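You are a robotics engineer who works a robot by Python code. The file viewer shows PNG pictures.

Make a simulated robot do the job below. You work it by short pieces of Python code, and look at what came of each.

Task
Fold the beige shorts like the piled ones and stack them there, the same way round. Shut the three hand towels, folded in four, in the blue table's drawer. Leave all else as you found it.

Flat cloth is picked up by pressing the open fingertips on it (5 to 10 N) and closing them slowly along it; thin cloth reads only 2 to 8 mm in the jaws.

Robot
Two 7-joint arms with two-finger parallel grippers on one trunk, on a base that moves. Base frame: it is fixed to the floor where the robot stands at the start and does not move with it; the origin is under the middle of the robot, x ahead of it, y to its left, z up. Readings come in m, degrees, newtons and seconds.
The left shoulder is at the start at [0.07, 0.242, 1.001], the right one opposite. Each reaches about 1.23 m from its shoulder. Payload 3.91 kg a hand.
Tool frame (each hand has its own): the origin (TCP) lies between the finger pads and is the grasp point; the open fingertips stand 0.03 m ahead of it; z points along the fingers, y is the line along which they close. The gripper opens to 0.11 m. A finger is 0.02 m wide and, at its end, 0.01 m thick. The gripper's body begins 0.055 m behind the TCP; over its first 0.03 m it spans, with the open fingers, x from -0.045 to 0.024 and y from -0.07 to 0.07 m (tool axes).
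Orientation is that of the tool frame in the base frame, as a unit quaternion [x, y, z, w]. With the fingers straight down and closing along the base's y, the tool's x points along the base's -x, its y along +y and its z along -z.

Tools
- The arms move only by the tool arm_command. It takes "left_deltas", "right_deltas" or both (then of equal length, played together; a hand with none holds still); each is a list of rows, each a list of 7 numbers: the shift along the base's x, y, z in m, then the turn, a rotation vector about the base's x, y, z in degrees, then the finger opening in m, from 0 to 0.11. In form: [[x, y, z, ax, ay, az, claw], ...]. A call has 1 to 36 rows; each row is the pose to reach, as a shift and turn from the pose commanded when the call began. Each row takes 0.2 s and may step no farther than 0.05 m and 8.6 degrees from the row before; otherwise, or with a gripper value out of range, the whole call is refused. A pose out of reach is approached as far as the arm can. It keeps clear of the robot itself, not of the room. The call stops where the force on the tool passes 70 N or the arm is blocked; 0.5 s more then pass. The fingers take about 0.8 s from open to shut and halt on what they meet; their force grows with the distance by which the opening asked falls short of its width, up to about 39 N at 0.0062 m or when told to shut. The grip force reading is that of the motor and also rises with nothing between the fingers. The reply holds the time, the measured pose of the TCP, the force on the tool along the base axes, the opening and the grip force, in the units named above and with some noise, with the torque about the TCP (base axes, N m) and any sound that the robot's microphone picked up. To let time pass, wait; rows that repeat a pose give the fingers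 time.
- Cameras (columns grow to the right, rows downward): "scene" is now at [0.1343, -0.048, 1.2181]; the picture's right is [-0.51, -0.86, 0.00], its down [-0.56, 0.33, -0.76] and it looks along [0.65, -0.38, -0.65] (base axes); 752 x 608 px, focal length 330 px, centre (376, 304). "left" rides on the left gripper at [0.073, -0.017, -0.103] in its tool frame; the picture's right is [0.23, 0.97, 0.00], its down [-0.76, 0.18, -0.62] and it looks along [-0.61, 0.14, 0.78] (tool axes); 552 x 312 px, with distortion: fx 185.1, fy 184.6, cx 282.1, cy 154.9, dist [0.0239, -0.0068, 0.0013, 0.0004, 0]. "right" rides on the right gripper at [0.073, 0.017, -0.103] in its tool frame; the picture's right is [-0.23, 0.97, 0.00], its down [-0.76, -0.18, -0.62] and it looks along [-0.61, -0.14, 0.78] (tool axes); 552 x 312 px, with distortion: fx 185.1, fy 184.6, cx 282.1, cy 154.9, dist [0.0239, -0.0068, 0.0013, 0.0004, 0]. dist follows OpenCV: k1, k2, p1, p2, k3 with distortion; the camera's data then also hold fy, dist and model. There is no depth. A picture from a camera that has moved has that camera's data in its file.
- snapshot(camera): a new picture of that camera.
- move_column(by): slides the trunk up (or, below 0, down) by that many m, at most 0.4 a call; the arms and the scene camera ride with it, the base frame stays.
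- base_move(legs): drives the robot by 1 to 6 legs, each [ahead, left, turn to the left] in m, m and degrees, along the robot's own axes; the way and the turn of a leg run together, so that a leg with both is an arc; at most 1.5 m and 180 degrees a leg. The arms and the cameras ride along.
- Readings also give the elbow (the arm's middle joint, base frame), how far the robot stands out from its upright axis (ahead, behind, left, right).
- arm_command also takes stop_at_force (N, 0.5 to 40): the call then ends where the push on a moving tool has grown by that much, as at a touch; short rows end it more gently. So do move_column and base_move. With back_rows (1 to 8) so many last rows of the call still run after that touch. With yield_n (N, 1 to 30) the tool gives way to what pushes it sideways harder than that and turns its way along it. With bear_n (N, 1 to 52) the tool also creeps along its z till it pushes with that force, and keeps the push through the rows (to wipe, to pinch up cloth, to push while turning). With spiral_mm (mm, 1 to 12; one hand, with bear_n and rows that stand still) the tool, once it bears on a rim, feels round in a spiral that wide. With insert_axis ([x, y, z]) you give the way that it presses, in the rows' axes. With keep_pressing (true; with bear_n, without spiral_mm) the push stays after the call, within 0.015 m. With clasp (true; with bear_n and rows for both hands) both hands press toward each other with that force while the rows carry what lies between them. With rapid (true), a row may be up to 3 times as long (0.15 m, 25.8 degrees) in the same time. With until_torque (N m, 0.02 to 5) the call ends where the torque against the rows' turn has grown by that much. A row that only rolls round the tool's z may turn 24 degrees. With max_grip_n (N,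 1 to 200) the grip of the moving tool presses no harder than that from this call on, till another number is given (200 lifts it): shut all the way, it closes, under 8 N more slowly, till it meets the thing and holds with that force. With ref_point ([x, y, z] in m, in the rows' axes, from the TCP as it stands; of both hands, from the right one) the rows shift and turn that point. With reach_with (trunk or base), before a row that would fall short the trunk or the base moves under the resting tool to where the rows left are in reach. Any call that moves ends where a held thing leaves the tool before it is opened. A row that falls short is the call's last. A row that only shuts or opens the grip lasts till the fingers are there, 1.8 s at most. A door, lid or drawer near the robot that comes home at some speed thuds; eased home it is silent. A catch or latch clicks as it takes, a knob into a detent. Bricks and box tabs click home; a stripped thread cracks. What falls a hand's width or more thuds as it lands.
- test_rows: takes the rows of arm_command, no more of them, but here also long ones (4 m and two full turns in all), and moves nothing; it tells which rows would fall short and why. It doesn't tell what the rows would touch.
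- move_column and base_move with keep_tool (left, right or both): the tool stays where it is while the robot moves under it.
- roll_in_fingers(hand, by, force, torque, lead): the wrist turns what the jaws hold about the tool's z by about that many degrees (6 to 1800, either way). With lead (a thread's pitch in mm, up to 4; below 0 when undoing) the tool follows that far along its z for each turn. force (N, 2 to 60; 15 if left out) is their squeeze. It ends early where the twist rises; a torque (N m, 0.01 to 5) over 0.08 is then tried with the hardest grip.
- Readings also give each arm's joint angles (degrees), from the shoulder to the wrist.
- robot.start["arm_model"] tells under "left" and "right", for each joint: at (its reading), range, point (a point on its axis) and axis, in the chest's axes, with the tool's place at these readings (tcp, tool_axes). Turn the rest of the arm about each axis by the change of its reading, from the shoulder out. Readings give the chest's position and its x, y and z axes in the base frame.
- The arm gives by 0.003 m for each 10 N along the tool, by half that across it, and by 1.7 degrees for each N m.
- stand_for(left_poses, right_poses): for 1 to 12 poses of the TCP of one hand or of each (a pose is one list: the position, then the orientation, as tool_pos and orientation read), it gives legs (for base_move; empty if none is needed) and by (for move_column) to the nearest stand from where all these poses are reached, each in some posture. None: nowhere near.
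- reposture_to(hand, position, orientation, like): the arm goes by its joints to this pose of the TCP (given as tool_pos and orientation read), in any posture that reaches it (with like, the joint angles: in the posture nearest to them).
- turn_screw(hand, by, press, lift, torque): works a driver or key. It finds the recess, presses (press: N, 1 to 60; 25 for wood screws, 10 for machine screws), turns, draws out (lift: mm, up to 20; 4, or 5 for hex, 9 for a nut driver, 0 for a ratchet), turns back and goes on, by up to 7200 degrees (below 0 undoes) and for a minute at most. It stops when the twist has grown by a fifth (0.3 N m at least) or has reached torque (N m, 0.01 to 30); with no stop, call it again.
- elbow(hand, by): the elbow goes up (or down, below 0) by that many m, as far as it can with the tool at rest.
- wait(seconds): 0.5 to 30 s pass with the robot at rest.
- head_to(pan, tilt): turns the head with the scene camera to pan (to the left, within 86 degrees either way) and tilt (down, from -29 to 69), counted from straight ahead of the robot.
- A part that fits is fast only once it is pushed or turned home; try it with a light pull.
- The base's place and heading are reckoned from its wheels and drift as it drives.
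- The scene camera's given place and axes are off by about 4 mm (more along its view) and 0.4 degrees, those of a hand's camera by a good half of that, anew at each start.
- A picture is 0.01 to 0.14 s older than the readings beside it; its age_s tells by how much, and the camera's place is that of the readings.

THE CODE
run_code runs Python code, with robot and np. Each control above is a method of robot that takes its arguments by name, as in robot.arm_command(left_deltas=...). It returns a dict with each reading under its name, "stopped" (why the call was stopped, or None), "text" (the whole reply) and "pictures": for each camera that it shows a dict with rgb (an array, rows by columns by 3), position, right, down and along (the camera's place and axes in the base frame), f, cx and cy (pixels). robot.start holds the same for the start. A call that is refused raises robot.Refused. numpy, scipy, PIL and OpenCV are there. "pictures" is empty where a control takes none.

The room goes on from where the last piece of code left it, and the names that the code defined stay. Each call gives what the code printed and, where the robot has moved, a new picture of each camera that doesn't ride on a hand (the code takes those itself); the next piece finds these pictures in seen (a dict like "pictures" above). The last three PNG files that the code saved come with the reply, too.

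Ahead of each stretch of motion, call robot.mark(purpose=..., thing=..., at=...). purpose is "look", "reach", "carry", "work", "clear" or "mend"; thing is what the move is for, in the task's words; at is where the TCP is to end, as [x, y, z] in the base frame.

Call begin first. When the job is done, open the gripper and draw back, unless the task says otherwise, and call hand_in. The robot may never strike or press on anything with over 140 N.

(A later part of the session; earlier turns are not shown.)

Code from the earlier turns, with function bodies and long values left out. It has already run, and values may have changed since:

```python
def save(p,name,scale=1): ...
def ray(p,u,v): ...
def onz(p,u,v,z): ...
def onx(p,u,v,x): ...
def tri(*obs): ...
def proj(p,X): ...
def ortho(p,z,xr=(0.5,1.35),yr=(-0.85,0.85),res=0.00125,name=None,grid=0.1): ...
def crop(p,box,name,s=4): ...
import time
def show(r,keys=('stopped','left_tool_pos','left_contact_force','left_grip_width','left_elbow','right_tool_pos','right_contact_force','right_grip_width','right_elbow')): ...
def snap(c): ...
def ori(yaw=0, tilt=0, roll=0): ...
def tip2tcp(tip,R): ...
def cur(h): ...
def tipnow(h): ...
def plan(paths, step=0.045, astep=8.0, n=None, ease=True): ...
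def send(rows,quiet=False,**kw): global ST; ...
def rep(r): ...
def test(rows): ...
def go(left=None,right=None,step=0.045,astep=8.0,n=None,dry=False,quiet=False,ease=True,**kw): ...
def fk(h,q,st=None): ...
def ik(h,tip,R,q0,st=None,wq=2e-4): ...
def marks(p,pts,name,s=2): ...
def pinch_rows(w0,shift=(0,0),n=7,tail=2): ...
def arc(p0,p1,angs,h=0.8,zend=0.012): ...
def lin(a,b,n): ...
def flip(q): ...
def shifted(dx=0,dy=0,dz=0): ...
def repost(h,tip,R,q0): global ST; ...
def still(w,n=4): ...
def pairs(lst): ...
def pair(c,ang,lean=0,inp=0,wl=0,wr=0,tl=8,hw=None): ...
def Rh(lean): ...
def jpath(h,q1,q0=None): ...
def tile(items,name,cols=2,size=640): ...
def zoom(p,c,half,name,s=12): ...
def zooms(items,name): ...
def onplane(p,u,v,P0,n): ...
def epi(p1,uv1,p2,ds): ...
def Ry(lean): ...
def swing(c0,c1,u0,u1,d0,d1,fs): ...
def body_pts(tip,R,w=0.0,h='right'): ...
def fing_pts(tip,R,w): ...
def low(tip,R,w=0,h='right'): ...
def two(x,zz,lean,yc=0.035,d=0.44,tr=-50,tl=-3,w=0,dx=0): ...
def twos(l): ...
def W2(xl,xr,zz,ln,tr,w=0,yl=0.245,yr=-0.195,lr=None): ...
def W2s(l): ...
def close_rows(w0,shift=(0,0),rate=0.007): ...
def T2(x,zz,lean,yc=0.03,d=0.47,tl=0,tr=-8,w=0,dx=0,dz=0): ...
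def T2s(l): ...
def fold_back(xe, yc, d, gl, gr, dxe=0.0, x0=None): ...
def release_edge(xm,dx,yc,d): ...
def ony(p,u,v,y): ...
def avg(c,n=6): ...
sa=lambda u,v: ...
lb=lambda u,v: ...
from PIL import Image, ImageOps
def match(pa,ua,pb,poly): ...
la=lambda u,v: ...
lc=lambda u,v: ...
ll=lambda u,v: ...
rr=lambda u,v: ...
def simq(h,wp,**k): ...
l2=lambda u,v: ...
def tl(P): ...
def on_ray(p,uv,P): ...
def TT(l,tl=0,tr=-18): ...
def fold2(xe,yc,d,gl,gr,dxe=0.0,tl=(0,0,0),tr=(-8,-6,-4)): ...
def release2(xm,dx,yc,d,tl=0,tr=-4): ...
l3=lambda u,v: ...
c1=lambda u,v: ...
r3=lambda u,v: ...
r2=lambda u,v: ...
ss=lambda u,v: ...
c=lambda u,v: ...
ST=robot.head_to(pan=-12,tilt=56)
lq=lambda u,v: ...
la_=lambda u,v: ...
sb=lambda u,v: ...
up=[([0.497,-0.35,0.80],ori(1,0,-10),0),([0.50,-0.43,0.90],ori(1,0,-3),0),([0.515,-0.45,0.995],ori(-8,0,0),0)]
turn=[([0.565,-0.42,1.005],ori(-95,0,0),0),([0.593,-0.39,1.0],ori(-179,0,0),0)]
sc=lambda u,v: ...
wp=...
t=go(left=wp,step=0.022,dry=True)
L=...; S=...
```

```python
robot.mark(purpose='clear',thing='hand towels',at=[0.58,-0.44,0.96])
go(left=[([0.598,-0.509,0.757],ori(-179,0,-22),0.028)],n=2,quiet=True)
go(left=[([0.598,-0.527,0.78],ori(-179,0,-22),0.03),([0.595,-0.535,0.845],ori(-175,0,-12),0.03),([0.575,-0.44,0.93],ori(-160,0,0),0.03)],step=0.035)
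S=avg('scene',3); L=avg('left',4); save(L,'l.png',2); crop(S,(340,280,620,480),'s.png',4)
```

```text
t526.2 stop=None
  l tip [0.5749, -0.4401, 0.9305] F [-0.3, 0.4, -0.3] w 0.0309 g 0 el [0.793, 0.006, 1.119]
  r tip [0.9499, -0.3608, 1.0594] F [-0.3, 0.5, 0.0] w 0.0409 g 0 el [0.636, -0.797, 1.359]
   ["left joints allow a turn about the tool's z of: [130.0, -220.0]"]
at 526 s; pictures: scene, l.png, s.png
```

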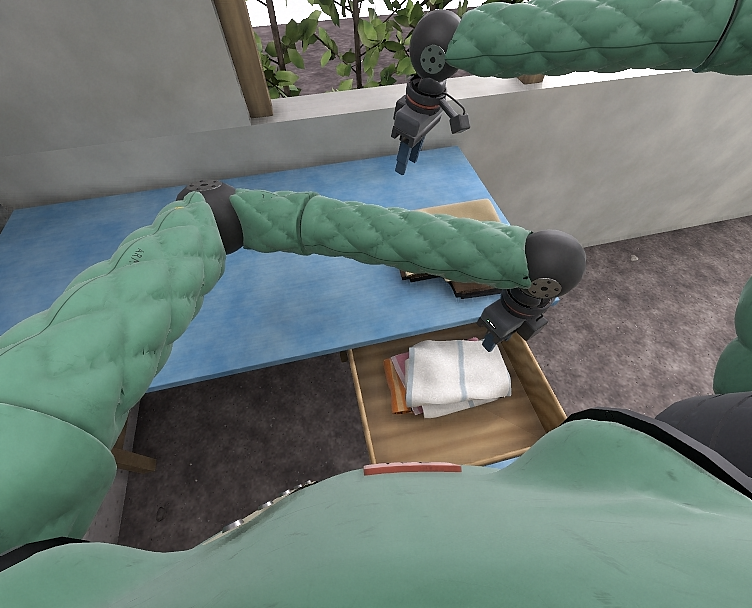

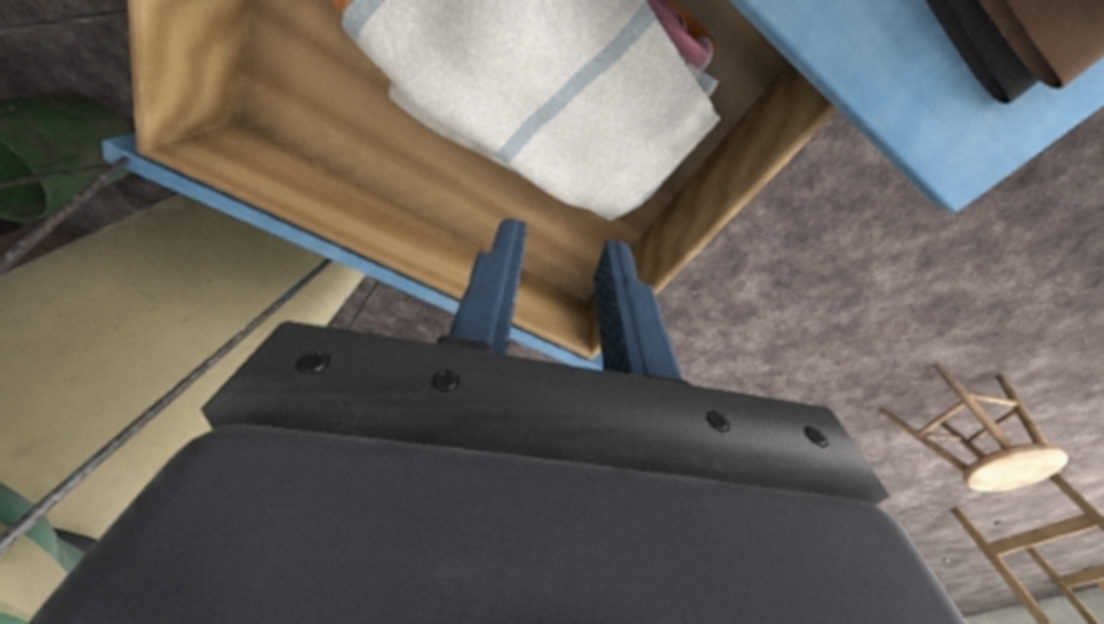

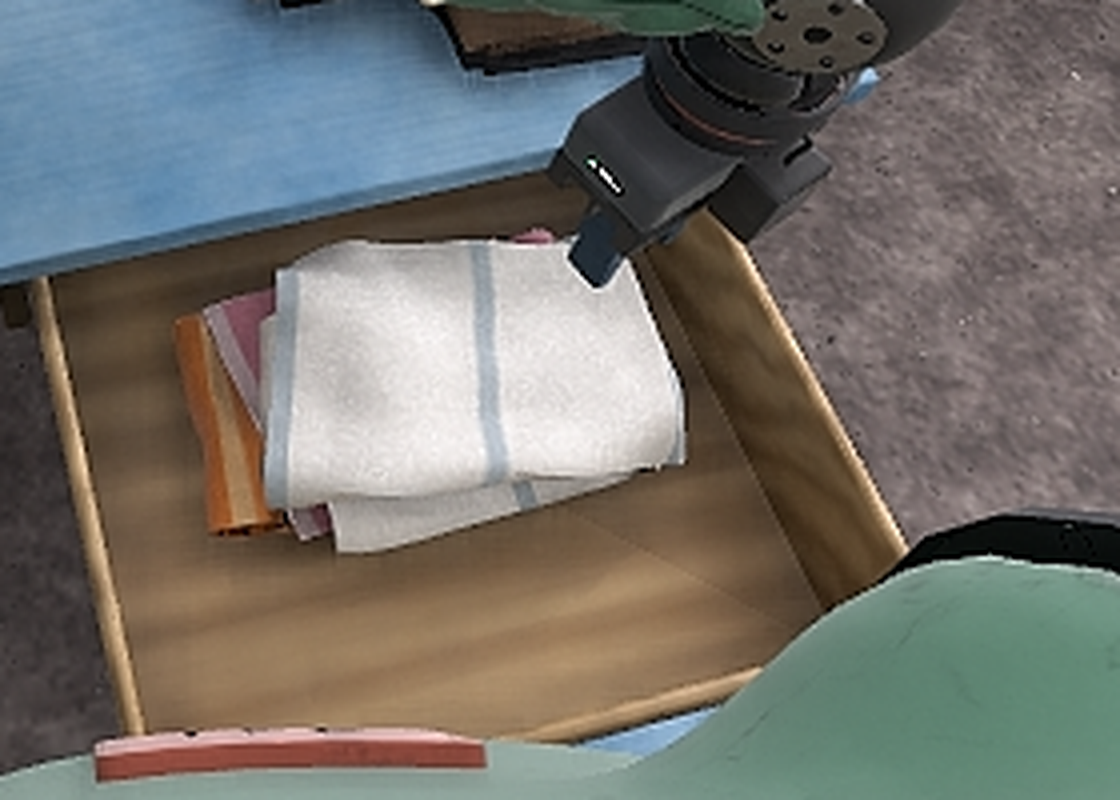

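```python
sc=lambda u,v:(S,340+u/4,280+v/4); lq=lambda u,v:(L,u/2,v/2)
for nm,a,b in [('upper near end',(350,30),(275,503)),('lower near end',(389,95),(337,552)),('stripe near',(505,158),(497,480)),('stripe far',(648,8),(480,245)),('fold near',(612,219),(684,463))]: print(nm,tri(lq(*a),sc(*b)))
st=[lq(*q)[1:] for q in [(505,158),(530,128),(570,88),(610,55),(648,8)]]
for q in [(484,290),(488,340),(488,390),(493,440)]: print('stripe',match(S,sc(*q)[1:],L,st))
ortho(S,0.745,(0.45,0.75),(-0.62,-0.2),0.0004,'o.png',0.05); ortho(L,0.745,(0.45,0.75),(-0.62,-0.2),0.0004,'o2.png',0.05)
```

```text
upper near end (array([ 0.5454, -0.2809,  0.7393]), [0.0028, 0.0028])
lower near end (array([ 0.5158, -0.3105,  0.7224]), [0.0023, 0.0023])
stripe near (array([ 0.5308, -0.4085,  0.7376]), [0.0003, 0.0003])
stripe far (array([ 0.6687, -0.4433,  0.75  ]), [0.0023, 0.0023])
fold near (array([ 0.5265, -0.532 ,  0.7013]), [0.001, 0.001])
stripe (array([ 0.6366, -0.4358,  0.7539]), np.float64(0.0), array([305. ,  27.5]))
stripe (array([ 0.5983, -0.4197,  0.7749]), np.float64(0.0001), array([279.7,  49.3]))
stripe (array([ 0.5755, -0.4152,  0.7579]), np.float64(0.0001), array([269.,  60.]))
stripe (array([ 0.5496, -0.4105,  0.7498]), np.float64(0.0), array([258.3,  72. ]))
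at 526 s; pictures: o.png, o2.png
```

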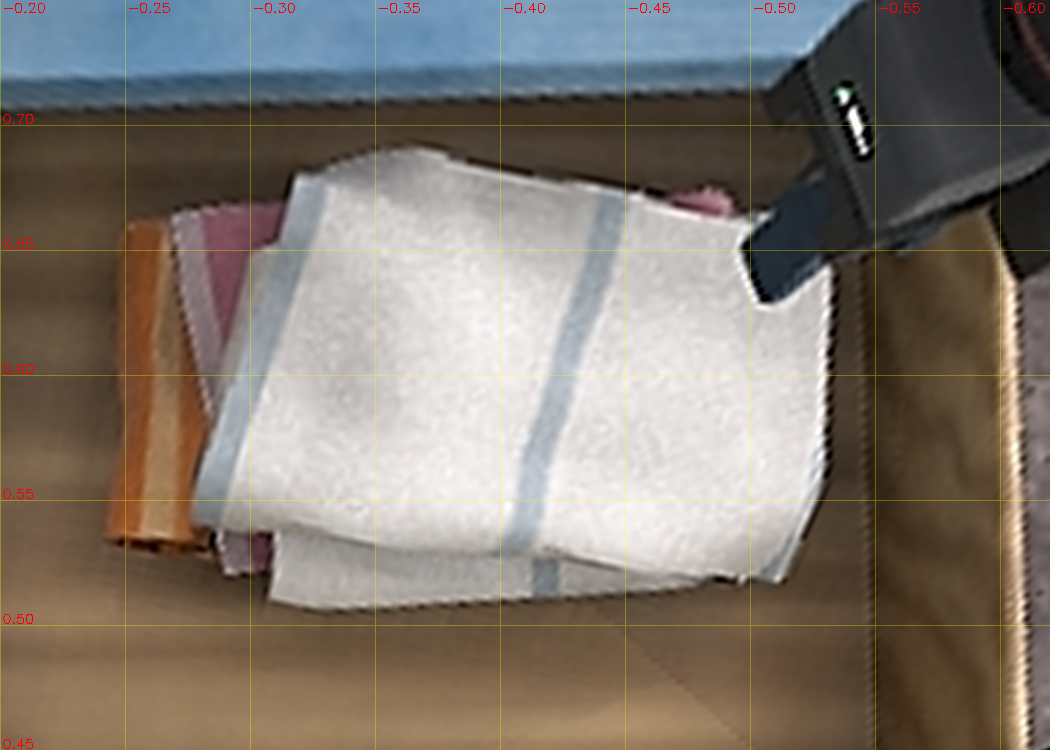

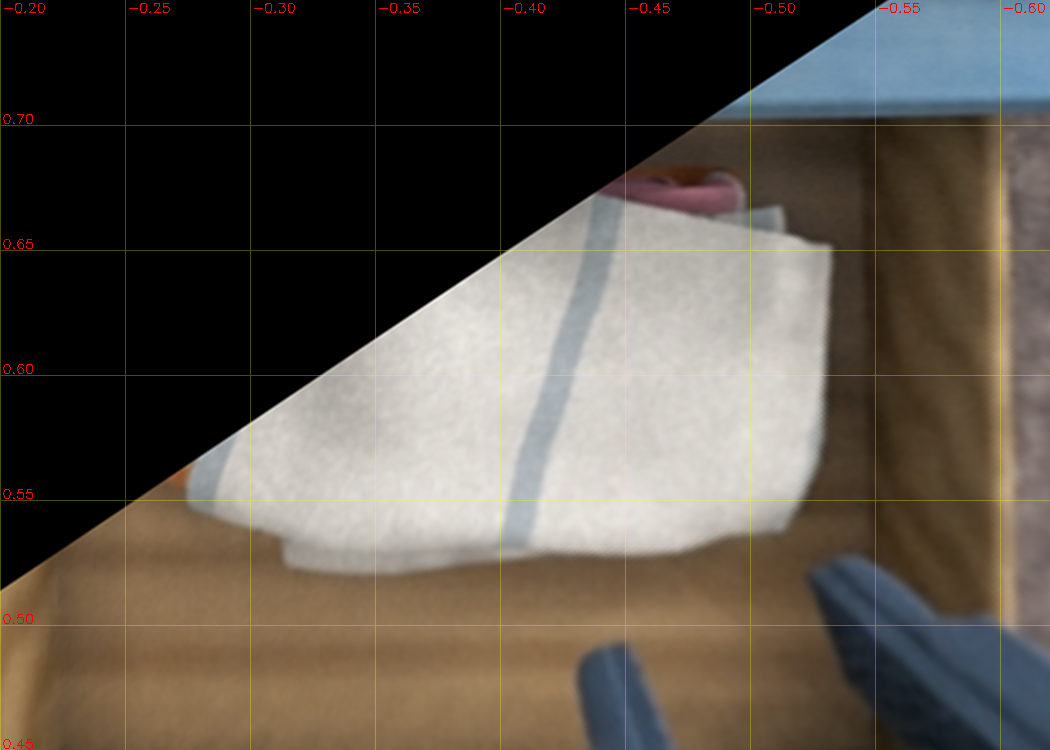

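```python
Rn=ori(-186,0,27); print(Rn.apply([0,0,1]))
wp=[([0.566,-0.31,0.85],ori(-178,0,15),0.036),([0.562,-0.262,0.778],Rn,0.036)]
print([low(p,R_,w_,'left') for p,R_,w_ in wp])
t=go(left=wp+[([0.562,-0.297,0.735],Rn,0.036)],dry=True); print(t['text'][:200])
if 'every row' in t['text']:
    robot.mark(purpose='mend',thing='hand towels',at=[0.563,-0.283,0.762])
    Lw=L
    go(left=wp,step=0.035)
    S=avg('scene',3); L=avg('left',5); save(L,'l.png',2); crop(S,(340,280,620,480),'s.png',4)
```

```text
[-0.04745493 -0.45150349 -0.89100652]
[(np.float64(0.914), np.float64(0.843)), (np.float64(0.822), np.float64(0.765))]
8 rows
TEST every row is in reach
every row is in reach
t528.1 stop=None
  l tip [0.5616, -0.2615, 0.7777] F [-0.6, 0.4, -1.6] w 0.0349 g 0 el [0.722, 0.308, 1.046]
  r tip [0.95, -0.3606, 1.0593] F [-0.5, 0.5, 0.0] w 0.0409 g 0 el [0.635, -0.798, 1.358]
   ["left joints allow a turn about the tool's z of: [170.0, -310.0]"]
at 528 s; pictures: scene, l.png, s.png
```

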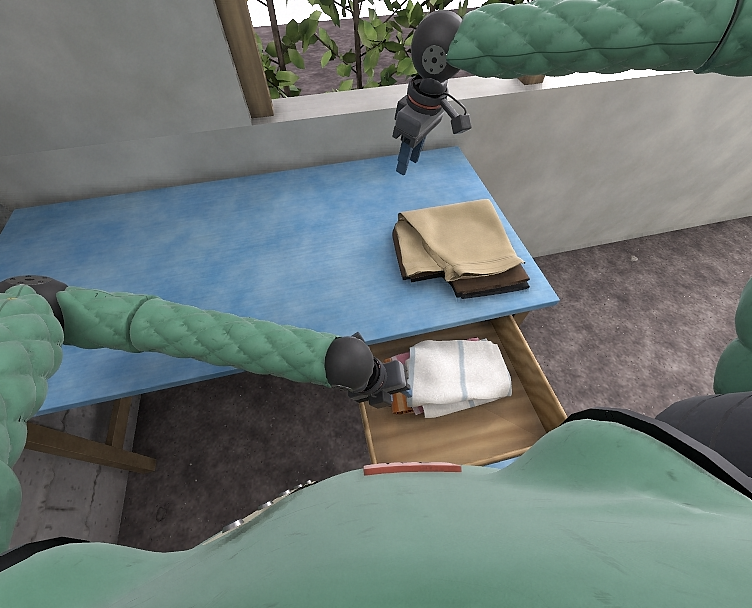

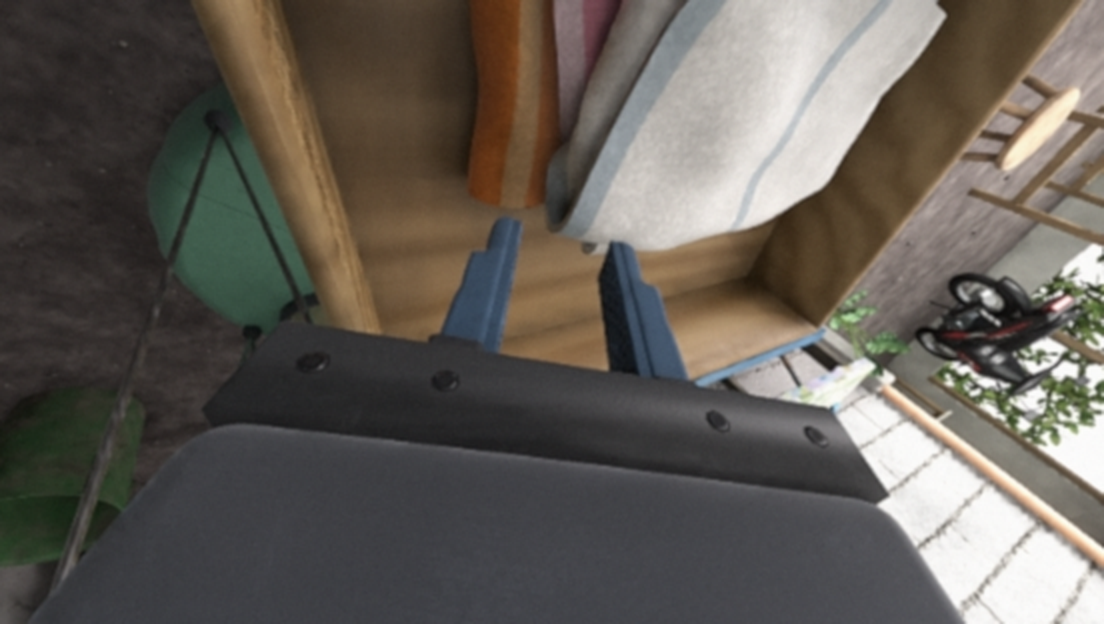

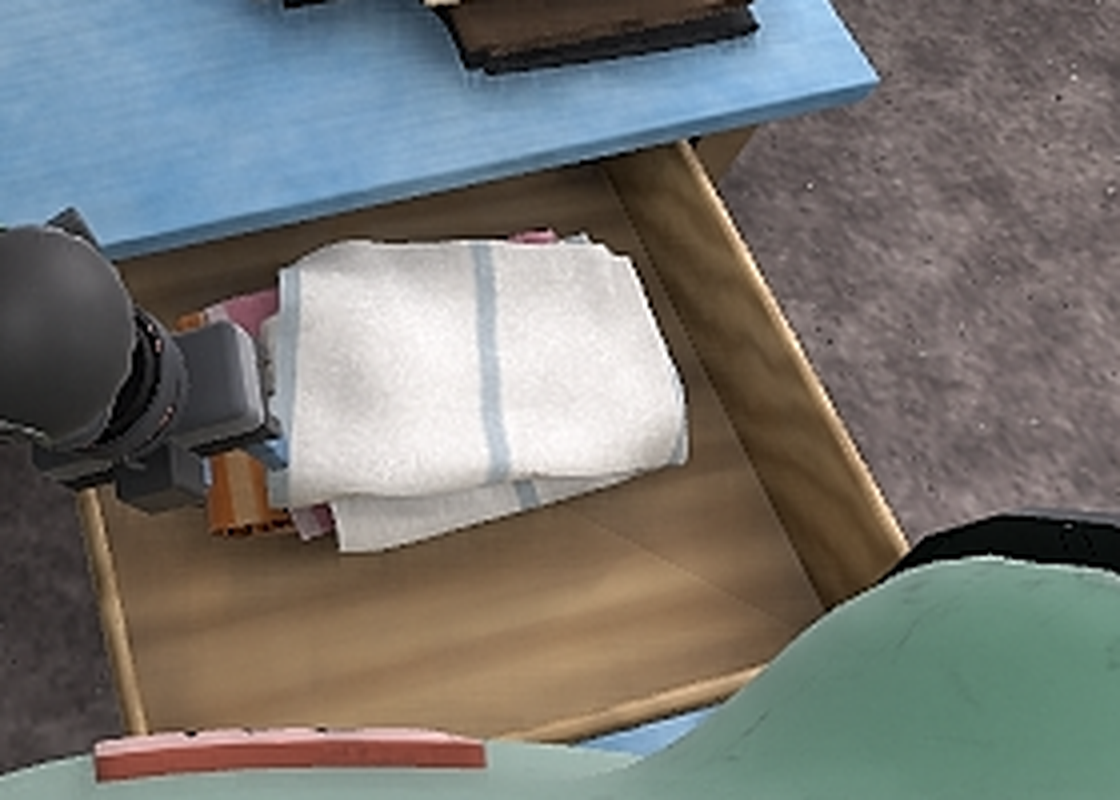

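```python
crop(L,(230,0,360,140),'a.png',8)
tip=tipnow('left'); Rm=cur('left')[1]
def tl(P): return (Rm.inv().apply(P-tip)*1000).round(1)
P,e=tri((L,281,116),(Lw,174,17)); print(P,e,tl(P))
P,e=tri((L,281,116),(S,340+271/4,280+505/4)); print(P,e,tl(P))
P,e=tri((L,295,125.5),(Lw,194.5,47.5)); print('lower near',P,e,tl(P))
P,e=tri((L,369,114),(Lw,252.5,79)); print('stripe near',P,e)
P,e=tri((L,471,8),(Lw,359.5,59.5)); print('fold far',P,e)
```

```text
[ 0.5461 -0.2797  0.7418] [0.0012, 0.0012] [-13.7   1.4  40.9]
[ 0.5441 -0.2807  0.7371] [0.0018, 0.0018] [-15.6   0.4  45.7]
lower near [ 0.52   -0.3104  0.7266] [0.0013, 0.0013] [-36.4  24.3  69.4]
stripe near [ 0.536  -0.4082  0.749 ] [0.0013, 0.0013]
fold far [ 0.6546 -0.541   0.7248] [0.0028, 0.0028]
at 528 s; pictures: a.png
```

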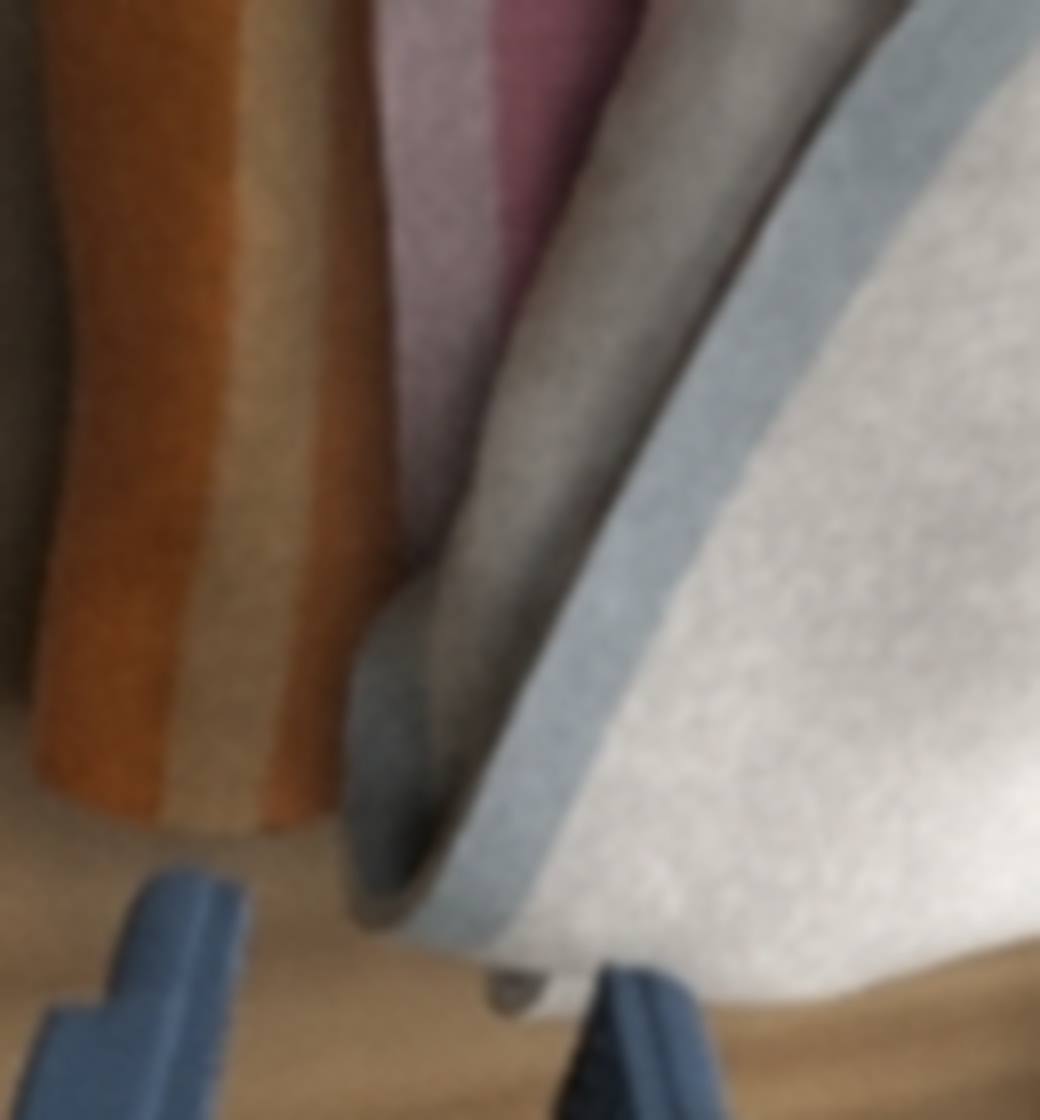

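```python
T=np.array([0.555,-0.289,0.731]); print(low(T,Rn,0.036,'left'))
go(left=[([0.557,-0.276,0.748],Rn,0.036),(T,Rn,0.036)],step=0.018,quiet=True)
L=snap('left'); crop(L,(200,20,380,180),'a.png',5)
send({'left':still(0,1)})
L=avg('left',2); S=snap('scene'); crop(L,(200,20,380,180),'b.png',5); crop(S,(340,280,620,480),'s.png',4)
```

```text
(np.float64(0.775), np.float64(0.718))
t530.0 stop=None
  l tip [0.5555, -0.2895, 0.7305] F [-0.3, 0.3, -1.0] w 0.0029 g 39 el [0.716, 0.28, 1.012]
  r tip [0.9501, -0.3607, 1.0592] F [-0.2, 0.7, 0.1] w 0.0409 g 0 el [0.636, -0.797, 1.358]
   ["left joints allow a turn about the tool's z of: [160.0, -290.0]"]
at 530 s; pictures: scene, a.png, b.png, s.png
```

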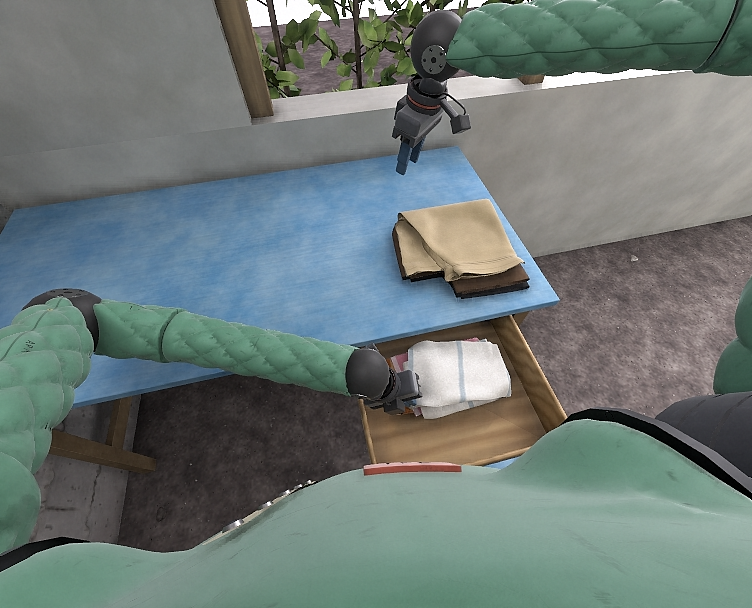

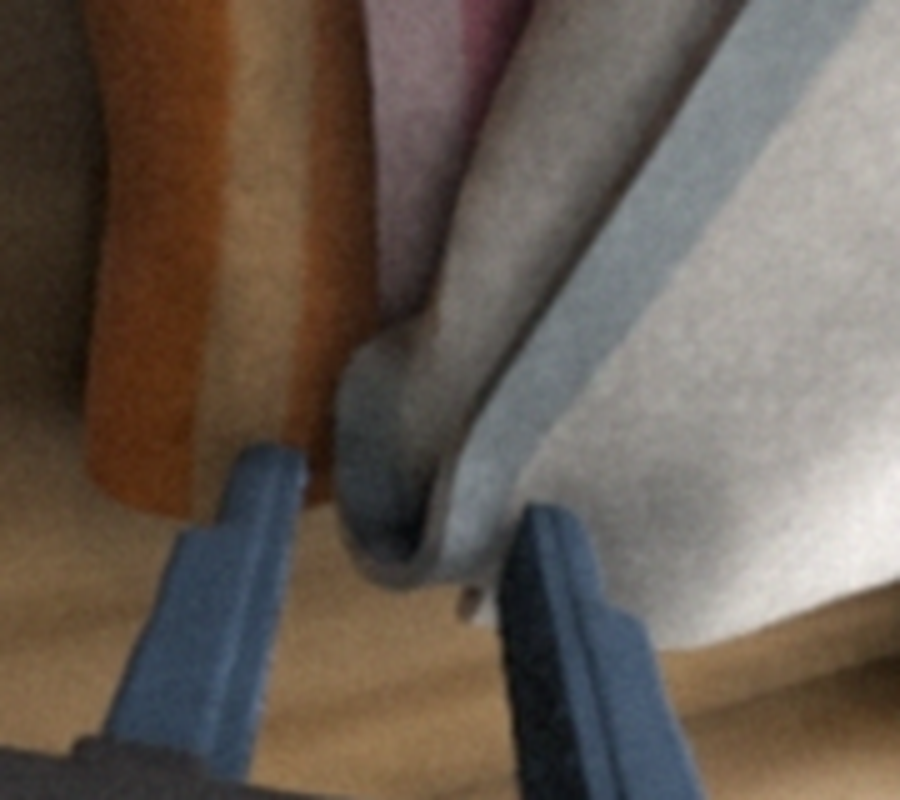

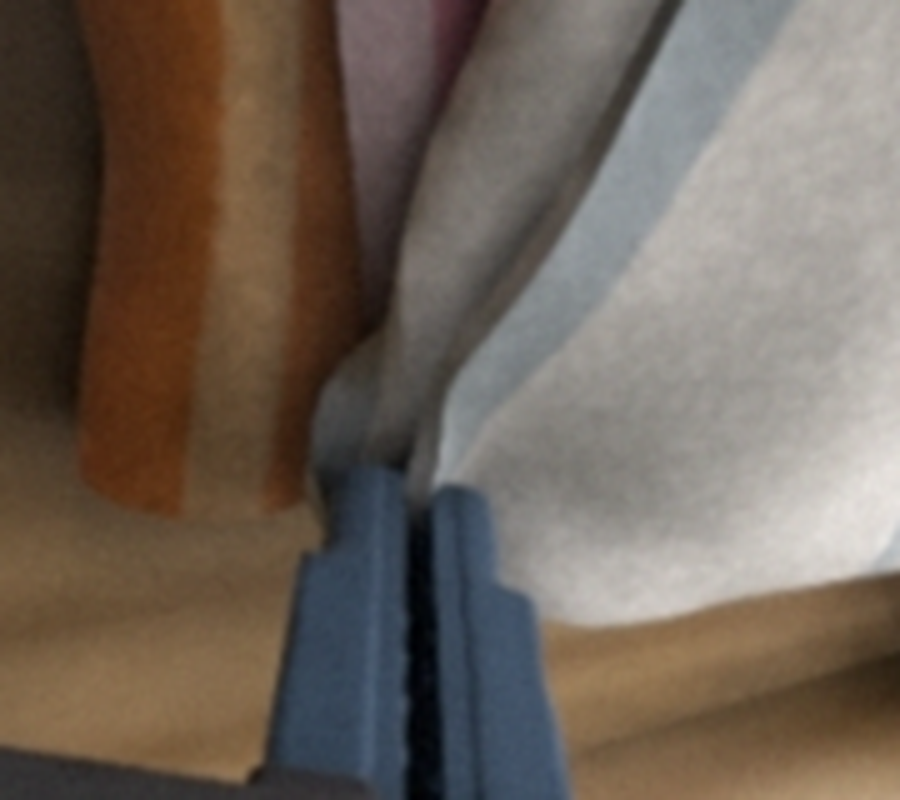

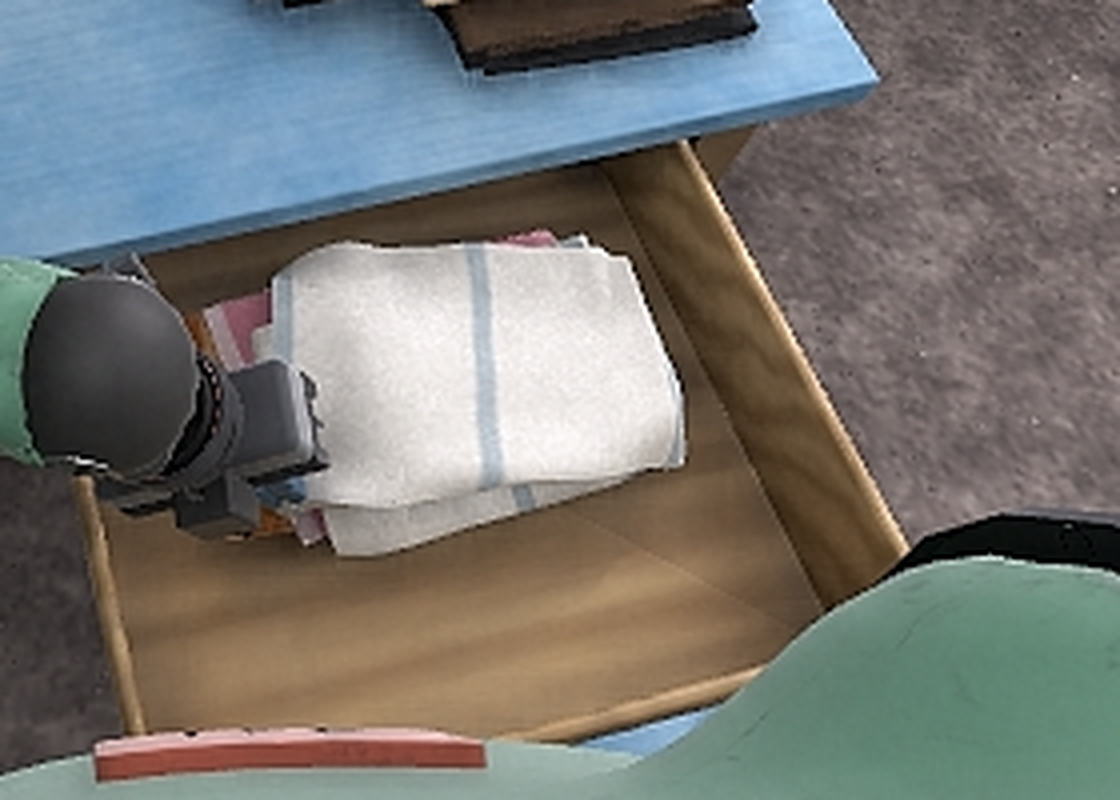

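```python
Rn2=ori(-180,0,27)
go(left=[([0.551,-0.294,0.748],ori(-185,0,27),0),([0.530,-0.305,0.750],Rn2,0),([0.526,-0.308,0.742],Rn2,0)],step=0.008)
L=avg('left',2); S=avg('scene',2); save(L,'l.png',2); crop(S,(340,280,620,480),'s.png',4)
```

```text
t531.8 stop=None
  l tip [0.5256, -0.3079, 0.7428] F [0.1, 0.9, -1.0] w 0.0028 g 39 el [0.702, 0.259, 0.98]
  r tip [0.9502, -0.3605, 1.0592] F [-0.3, 0.7, 0.1] w 0.0409 g 0 el [0.636, -0.797, 1.358]
   ["left joints allow a turn about the tool's z of: [180.0, -250.0]"]
at 532 s; pictures: scene, l.png, s.png
```

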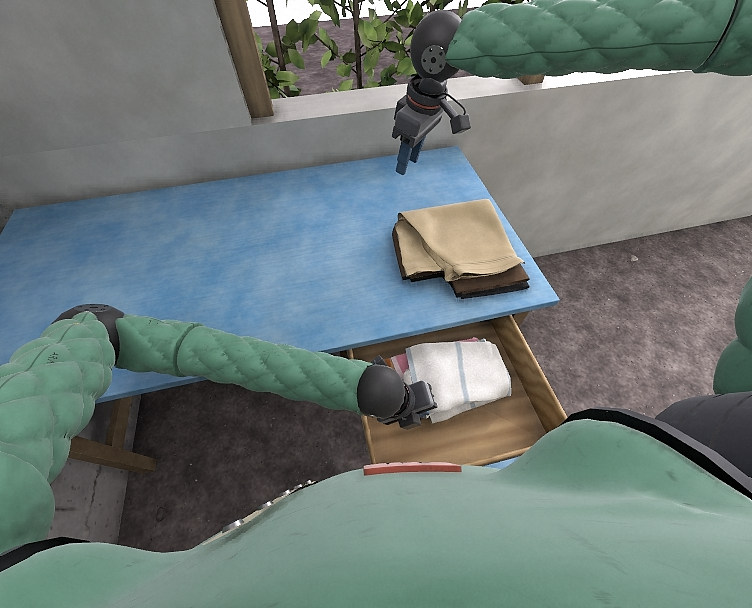

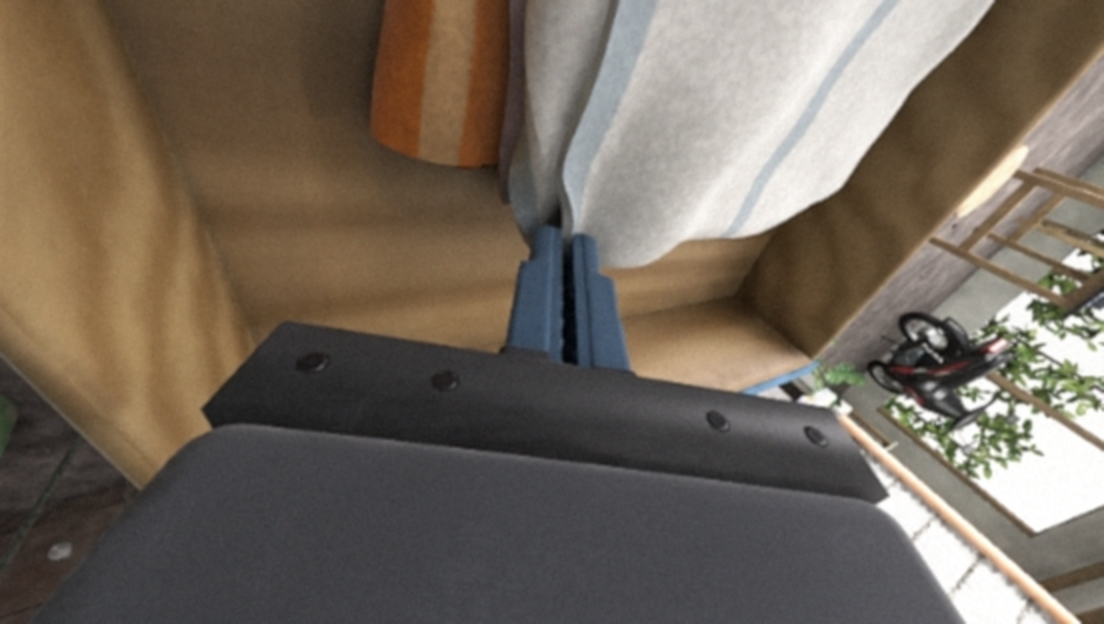

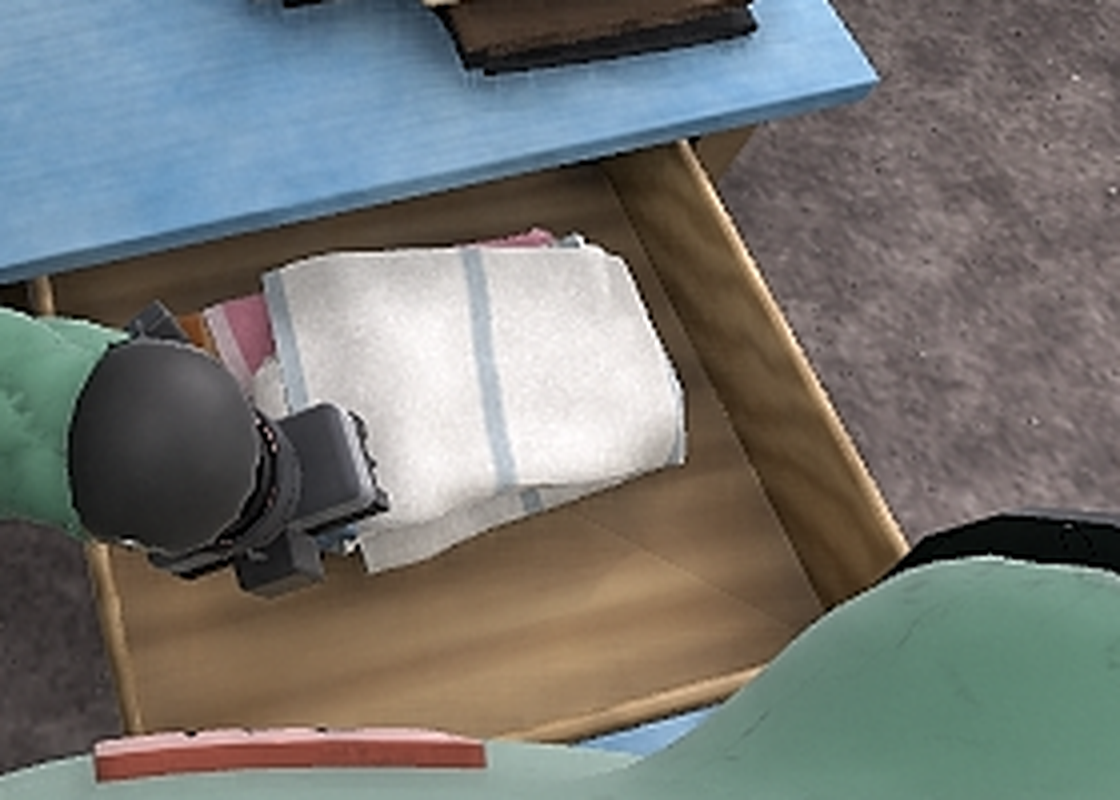

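```python
robot.mark(purpose='clear',thing='hand towels',at=[0.56,-0.22,0.92])
go(left=[([0.526,-0.306,0.744],Rn2,0.022)],n=2,quiet=True)
go(left=[([0.528,-0.287,0.778],Rn2,0.024),([0.56,-0.245,0.89],ori(-150,0,15),0.024)],step=0.03)
S=avg('scene',3); L=avg('left',4); save(L,'l.png',2); crop(S,(340,280,620,480),'s.png',4)
ortho(S,0.745,(0.45,0.75),(-0.62,-0.2),0.0004,'o.png',0.05)
```

```text
t534.2 stop=None
  l tip [0.5602, -0.2447, 0.8907] F [-0.2, 0.7, -0.8] w 0.0248 g 0 el [0.735, 0.254, 1.028]
  r tip [0.9502, -0.3607, 1.0591] F [-0.2, 0.4, 0.1] w 0.0409 g 0 el [0.636, -0.797, 1.358]
   ["left joints allow a turn about the tool's z of: [200.0, -230.0]"]
at 534 s; pictures: scene, l.png, s.png, o.png
```

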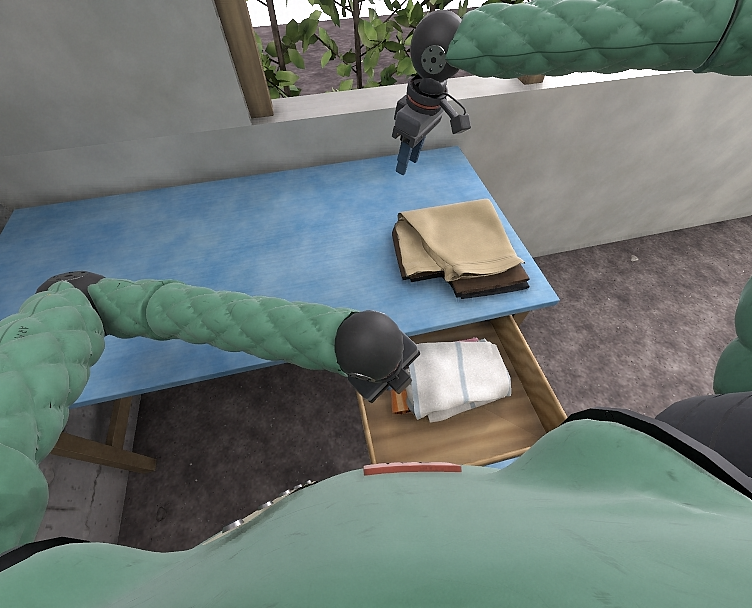

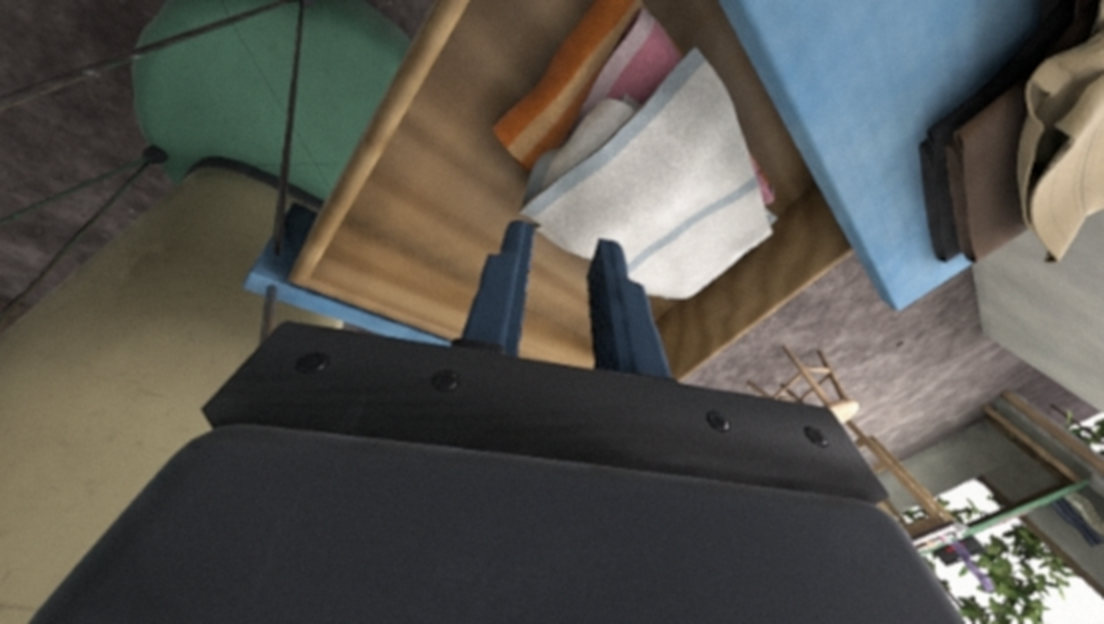

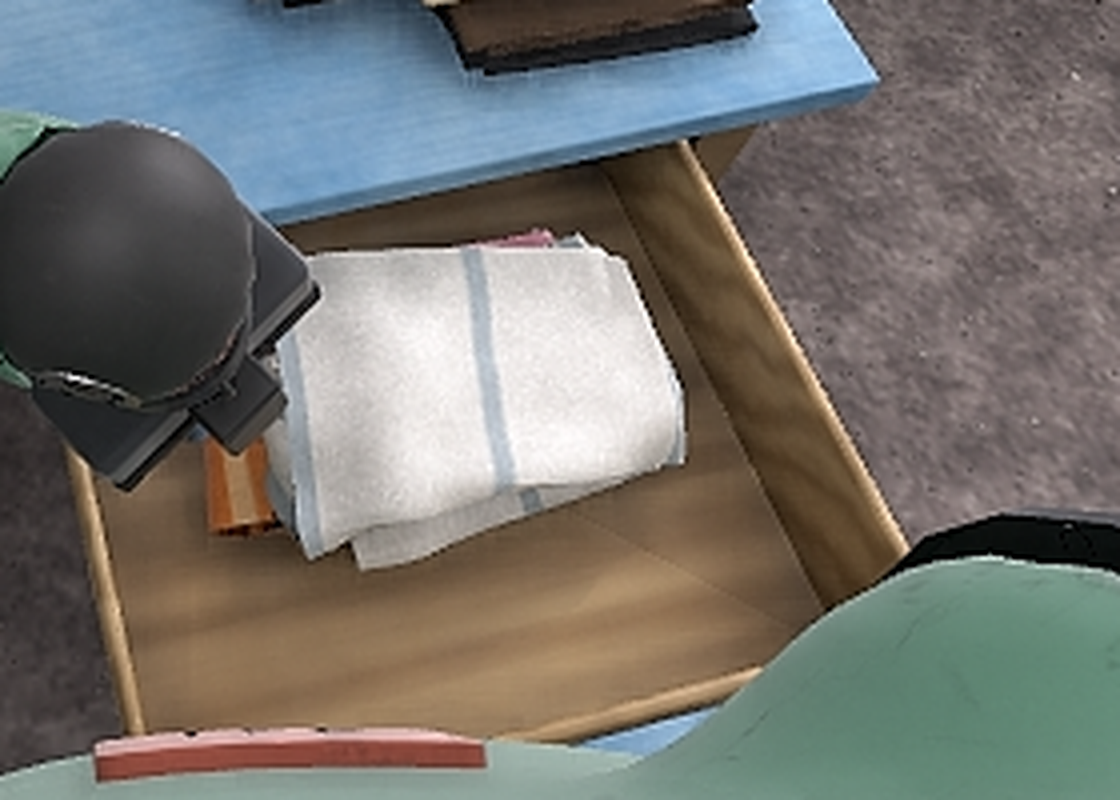

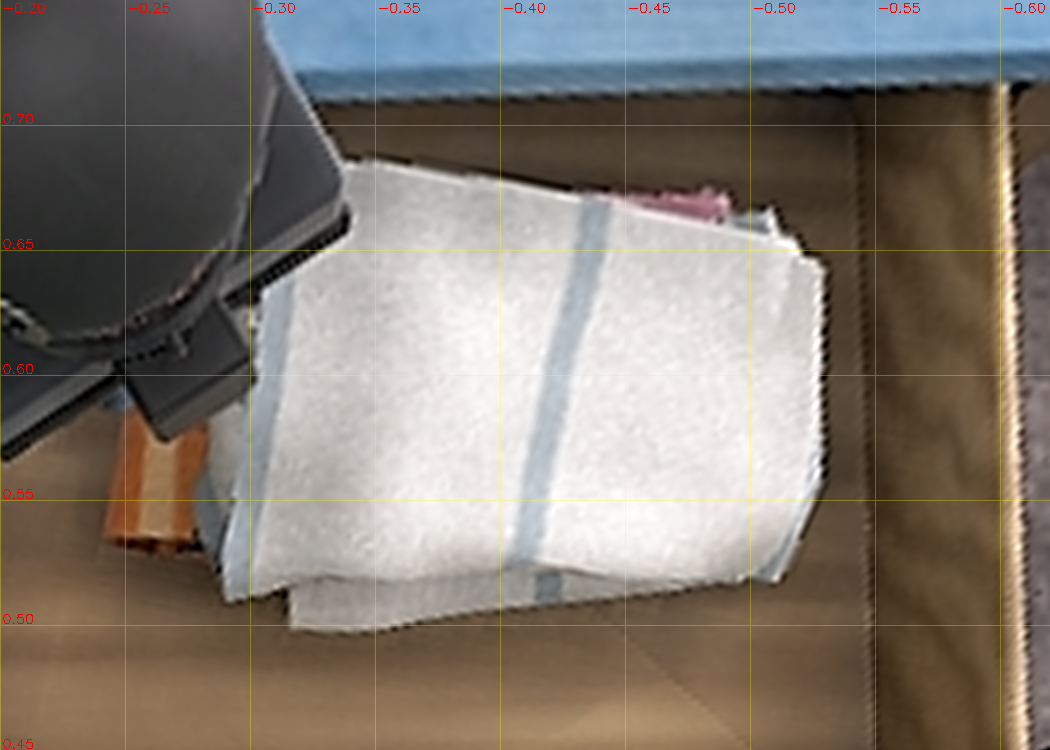

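```python
L=avg('left',10)
im=Image.fromarray(L['rgb'][5:135,240:380]).resize((140*8,130*8),Image.BICUBIC); im=ImageOps.autocontrast(im,cutoff=0.5); im.save('a.png')
ortho(L,0.735,(0.48,0.72),(-0.45,-0.2),0.00025,'o.png',0.02)
print(L['position'])
```

```text
[ 0.5985 -0.1636  1.0149]
at 534 s; pictures: a.png, o.png
```

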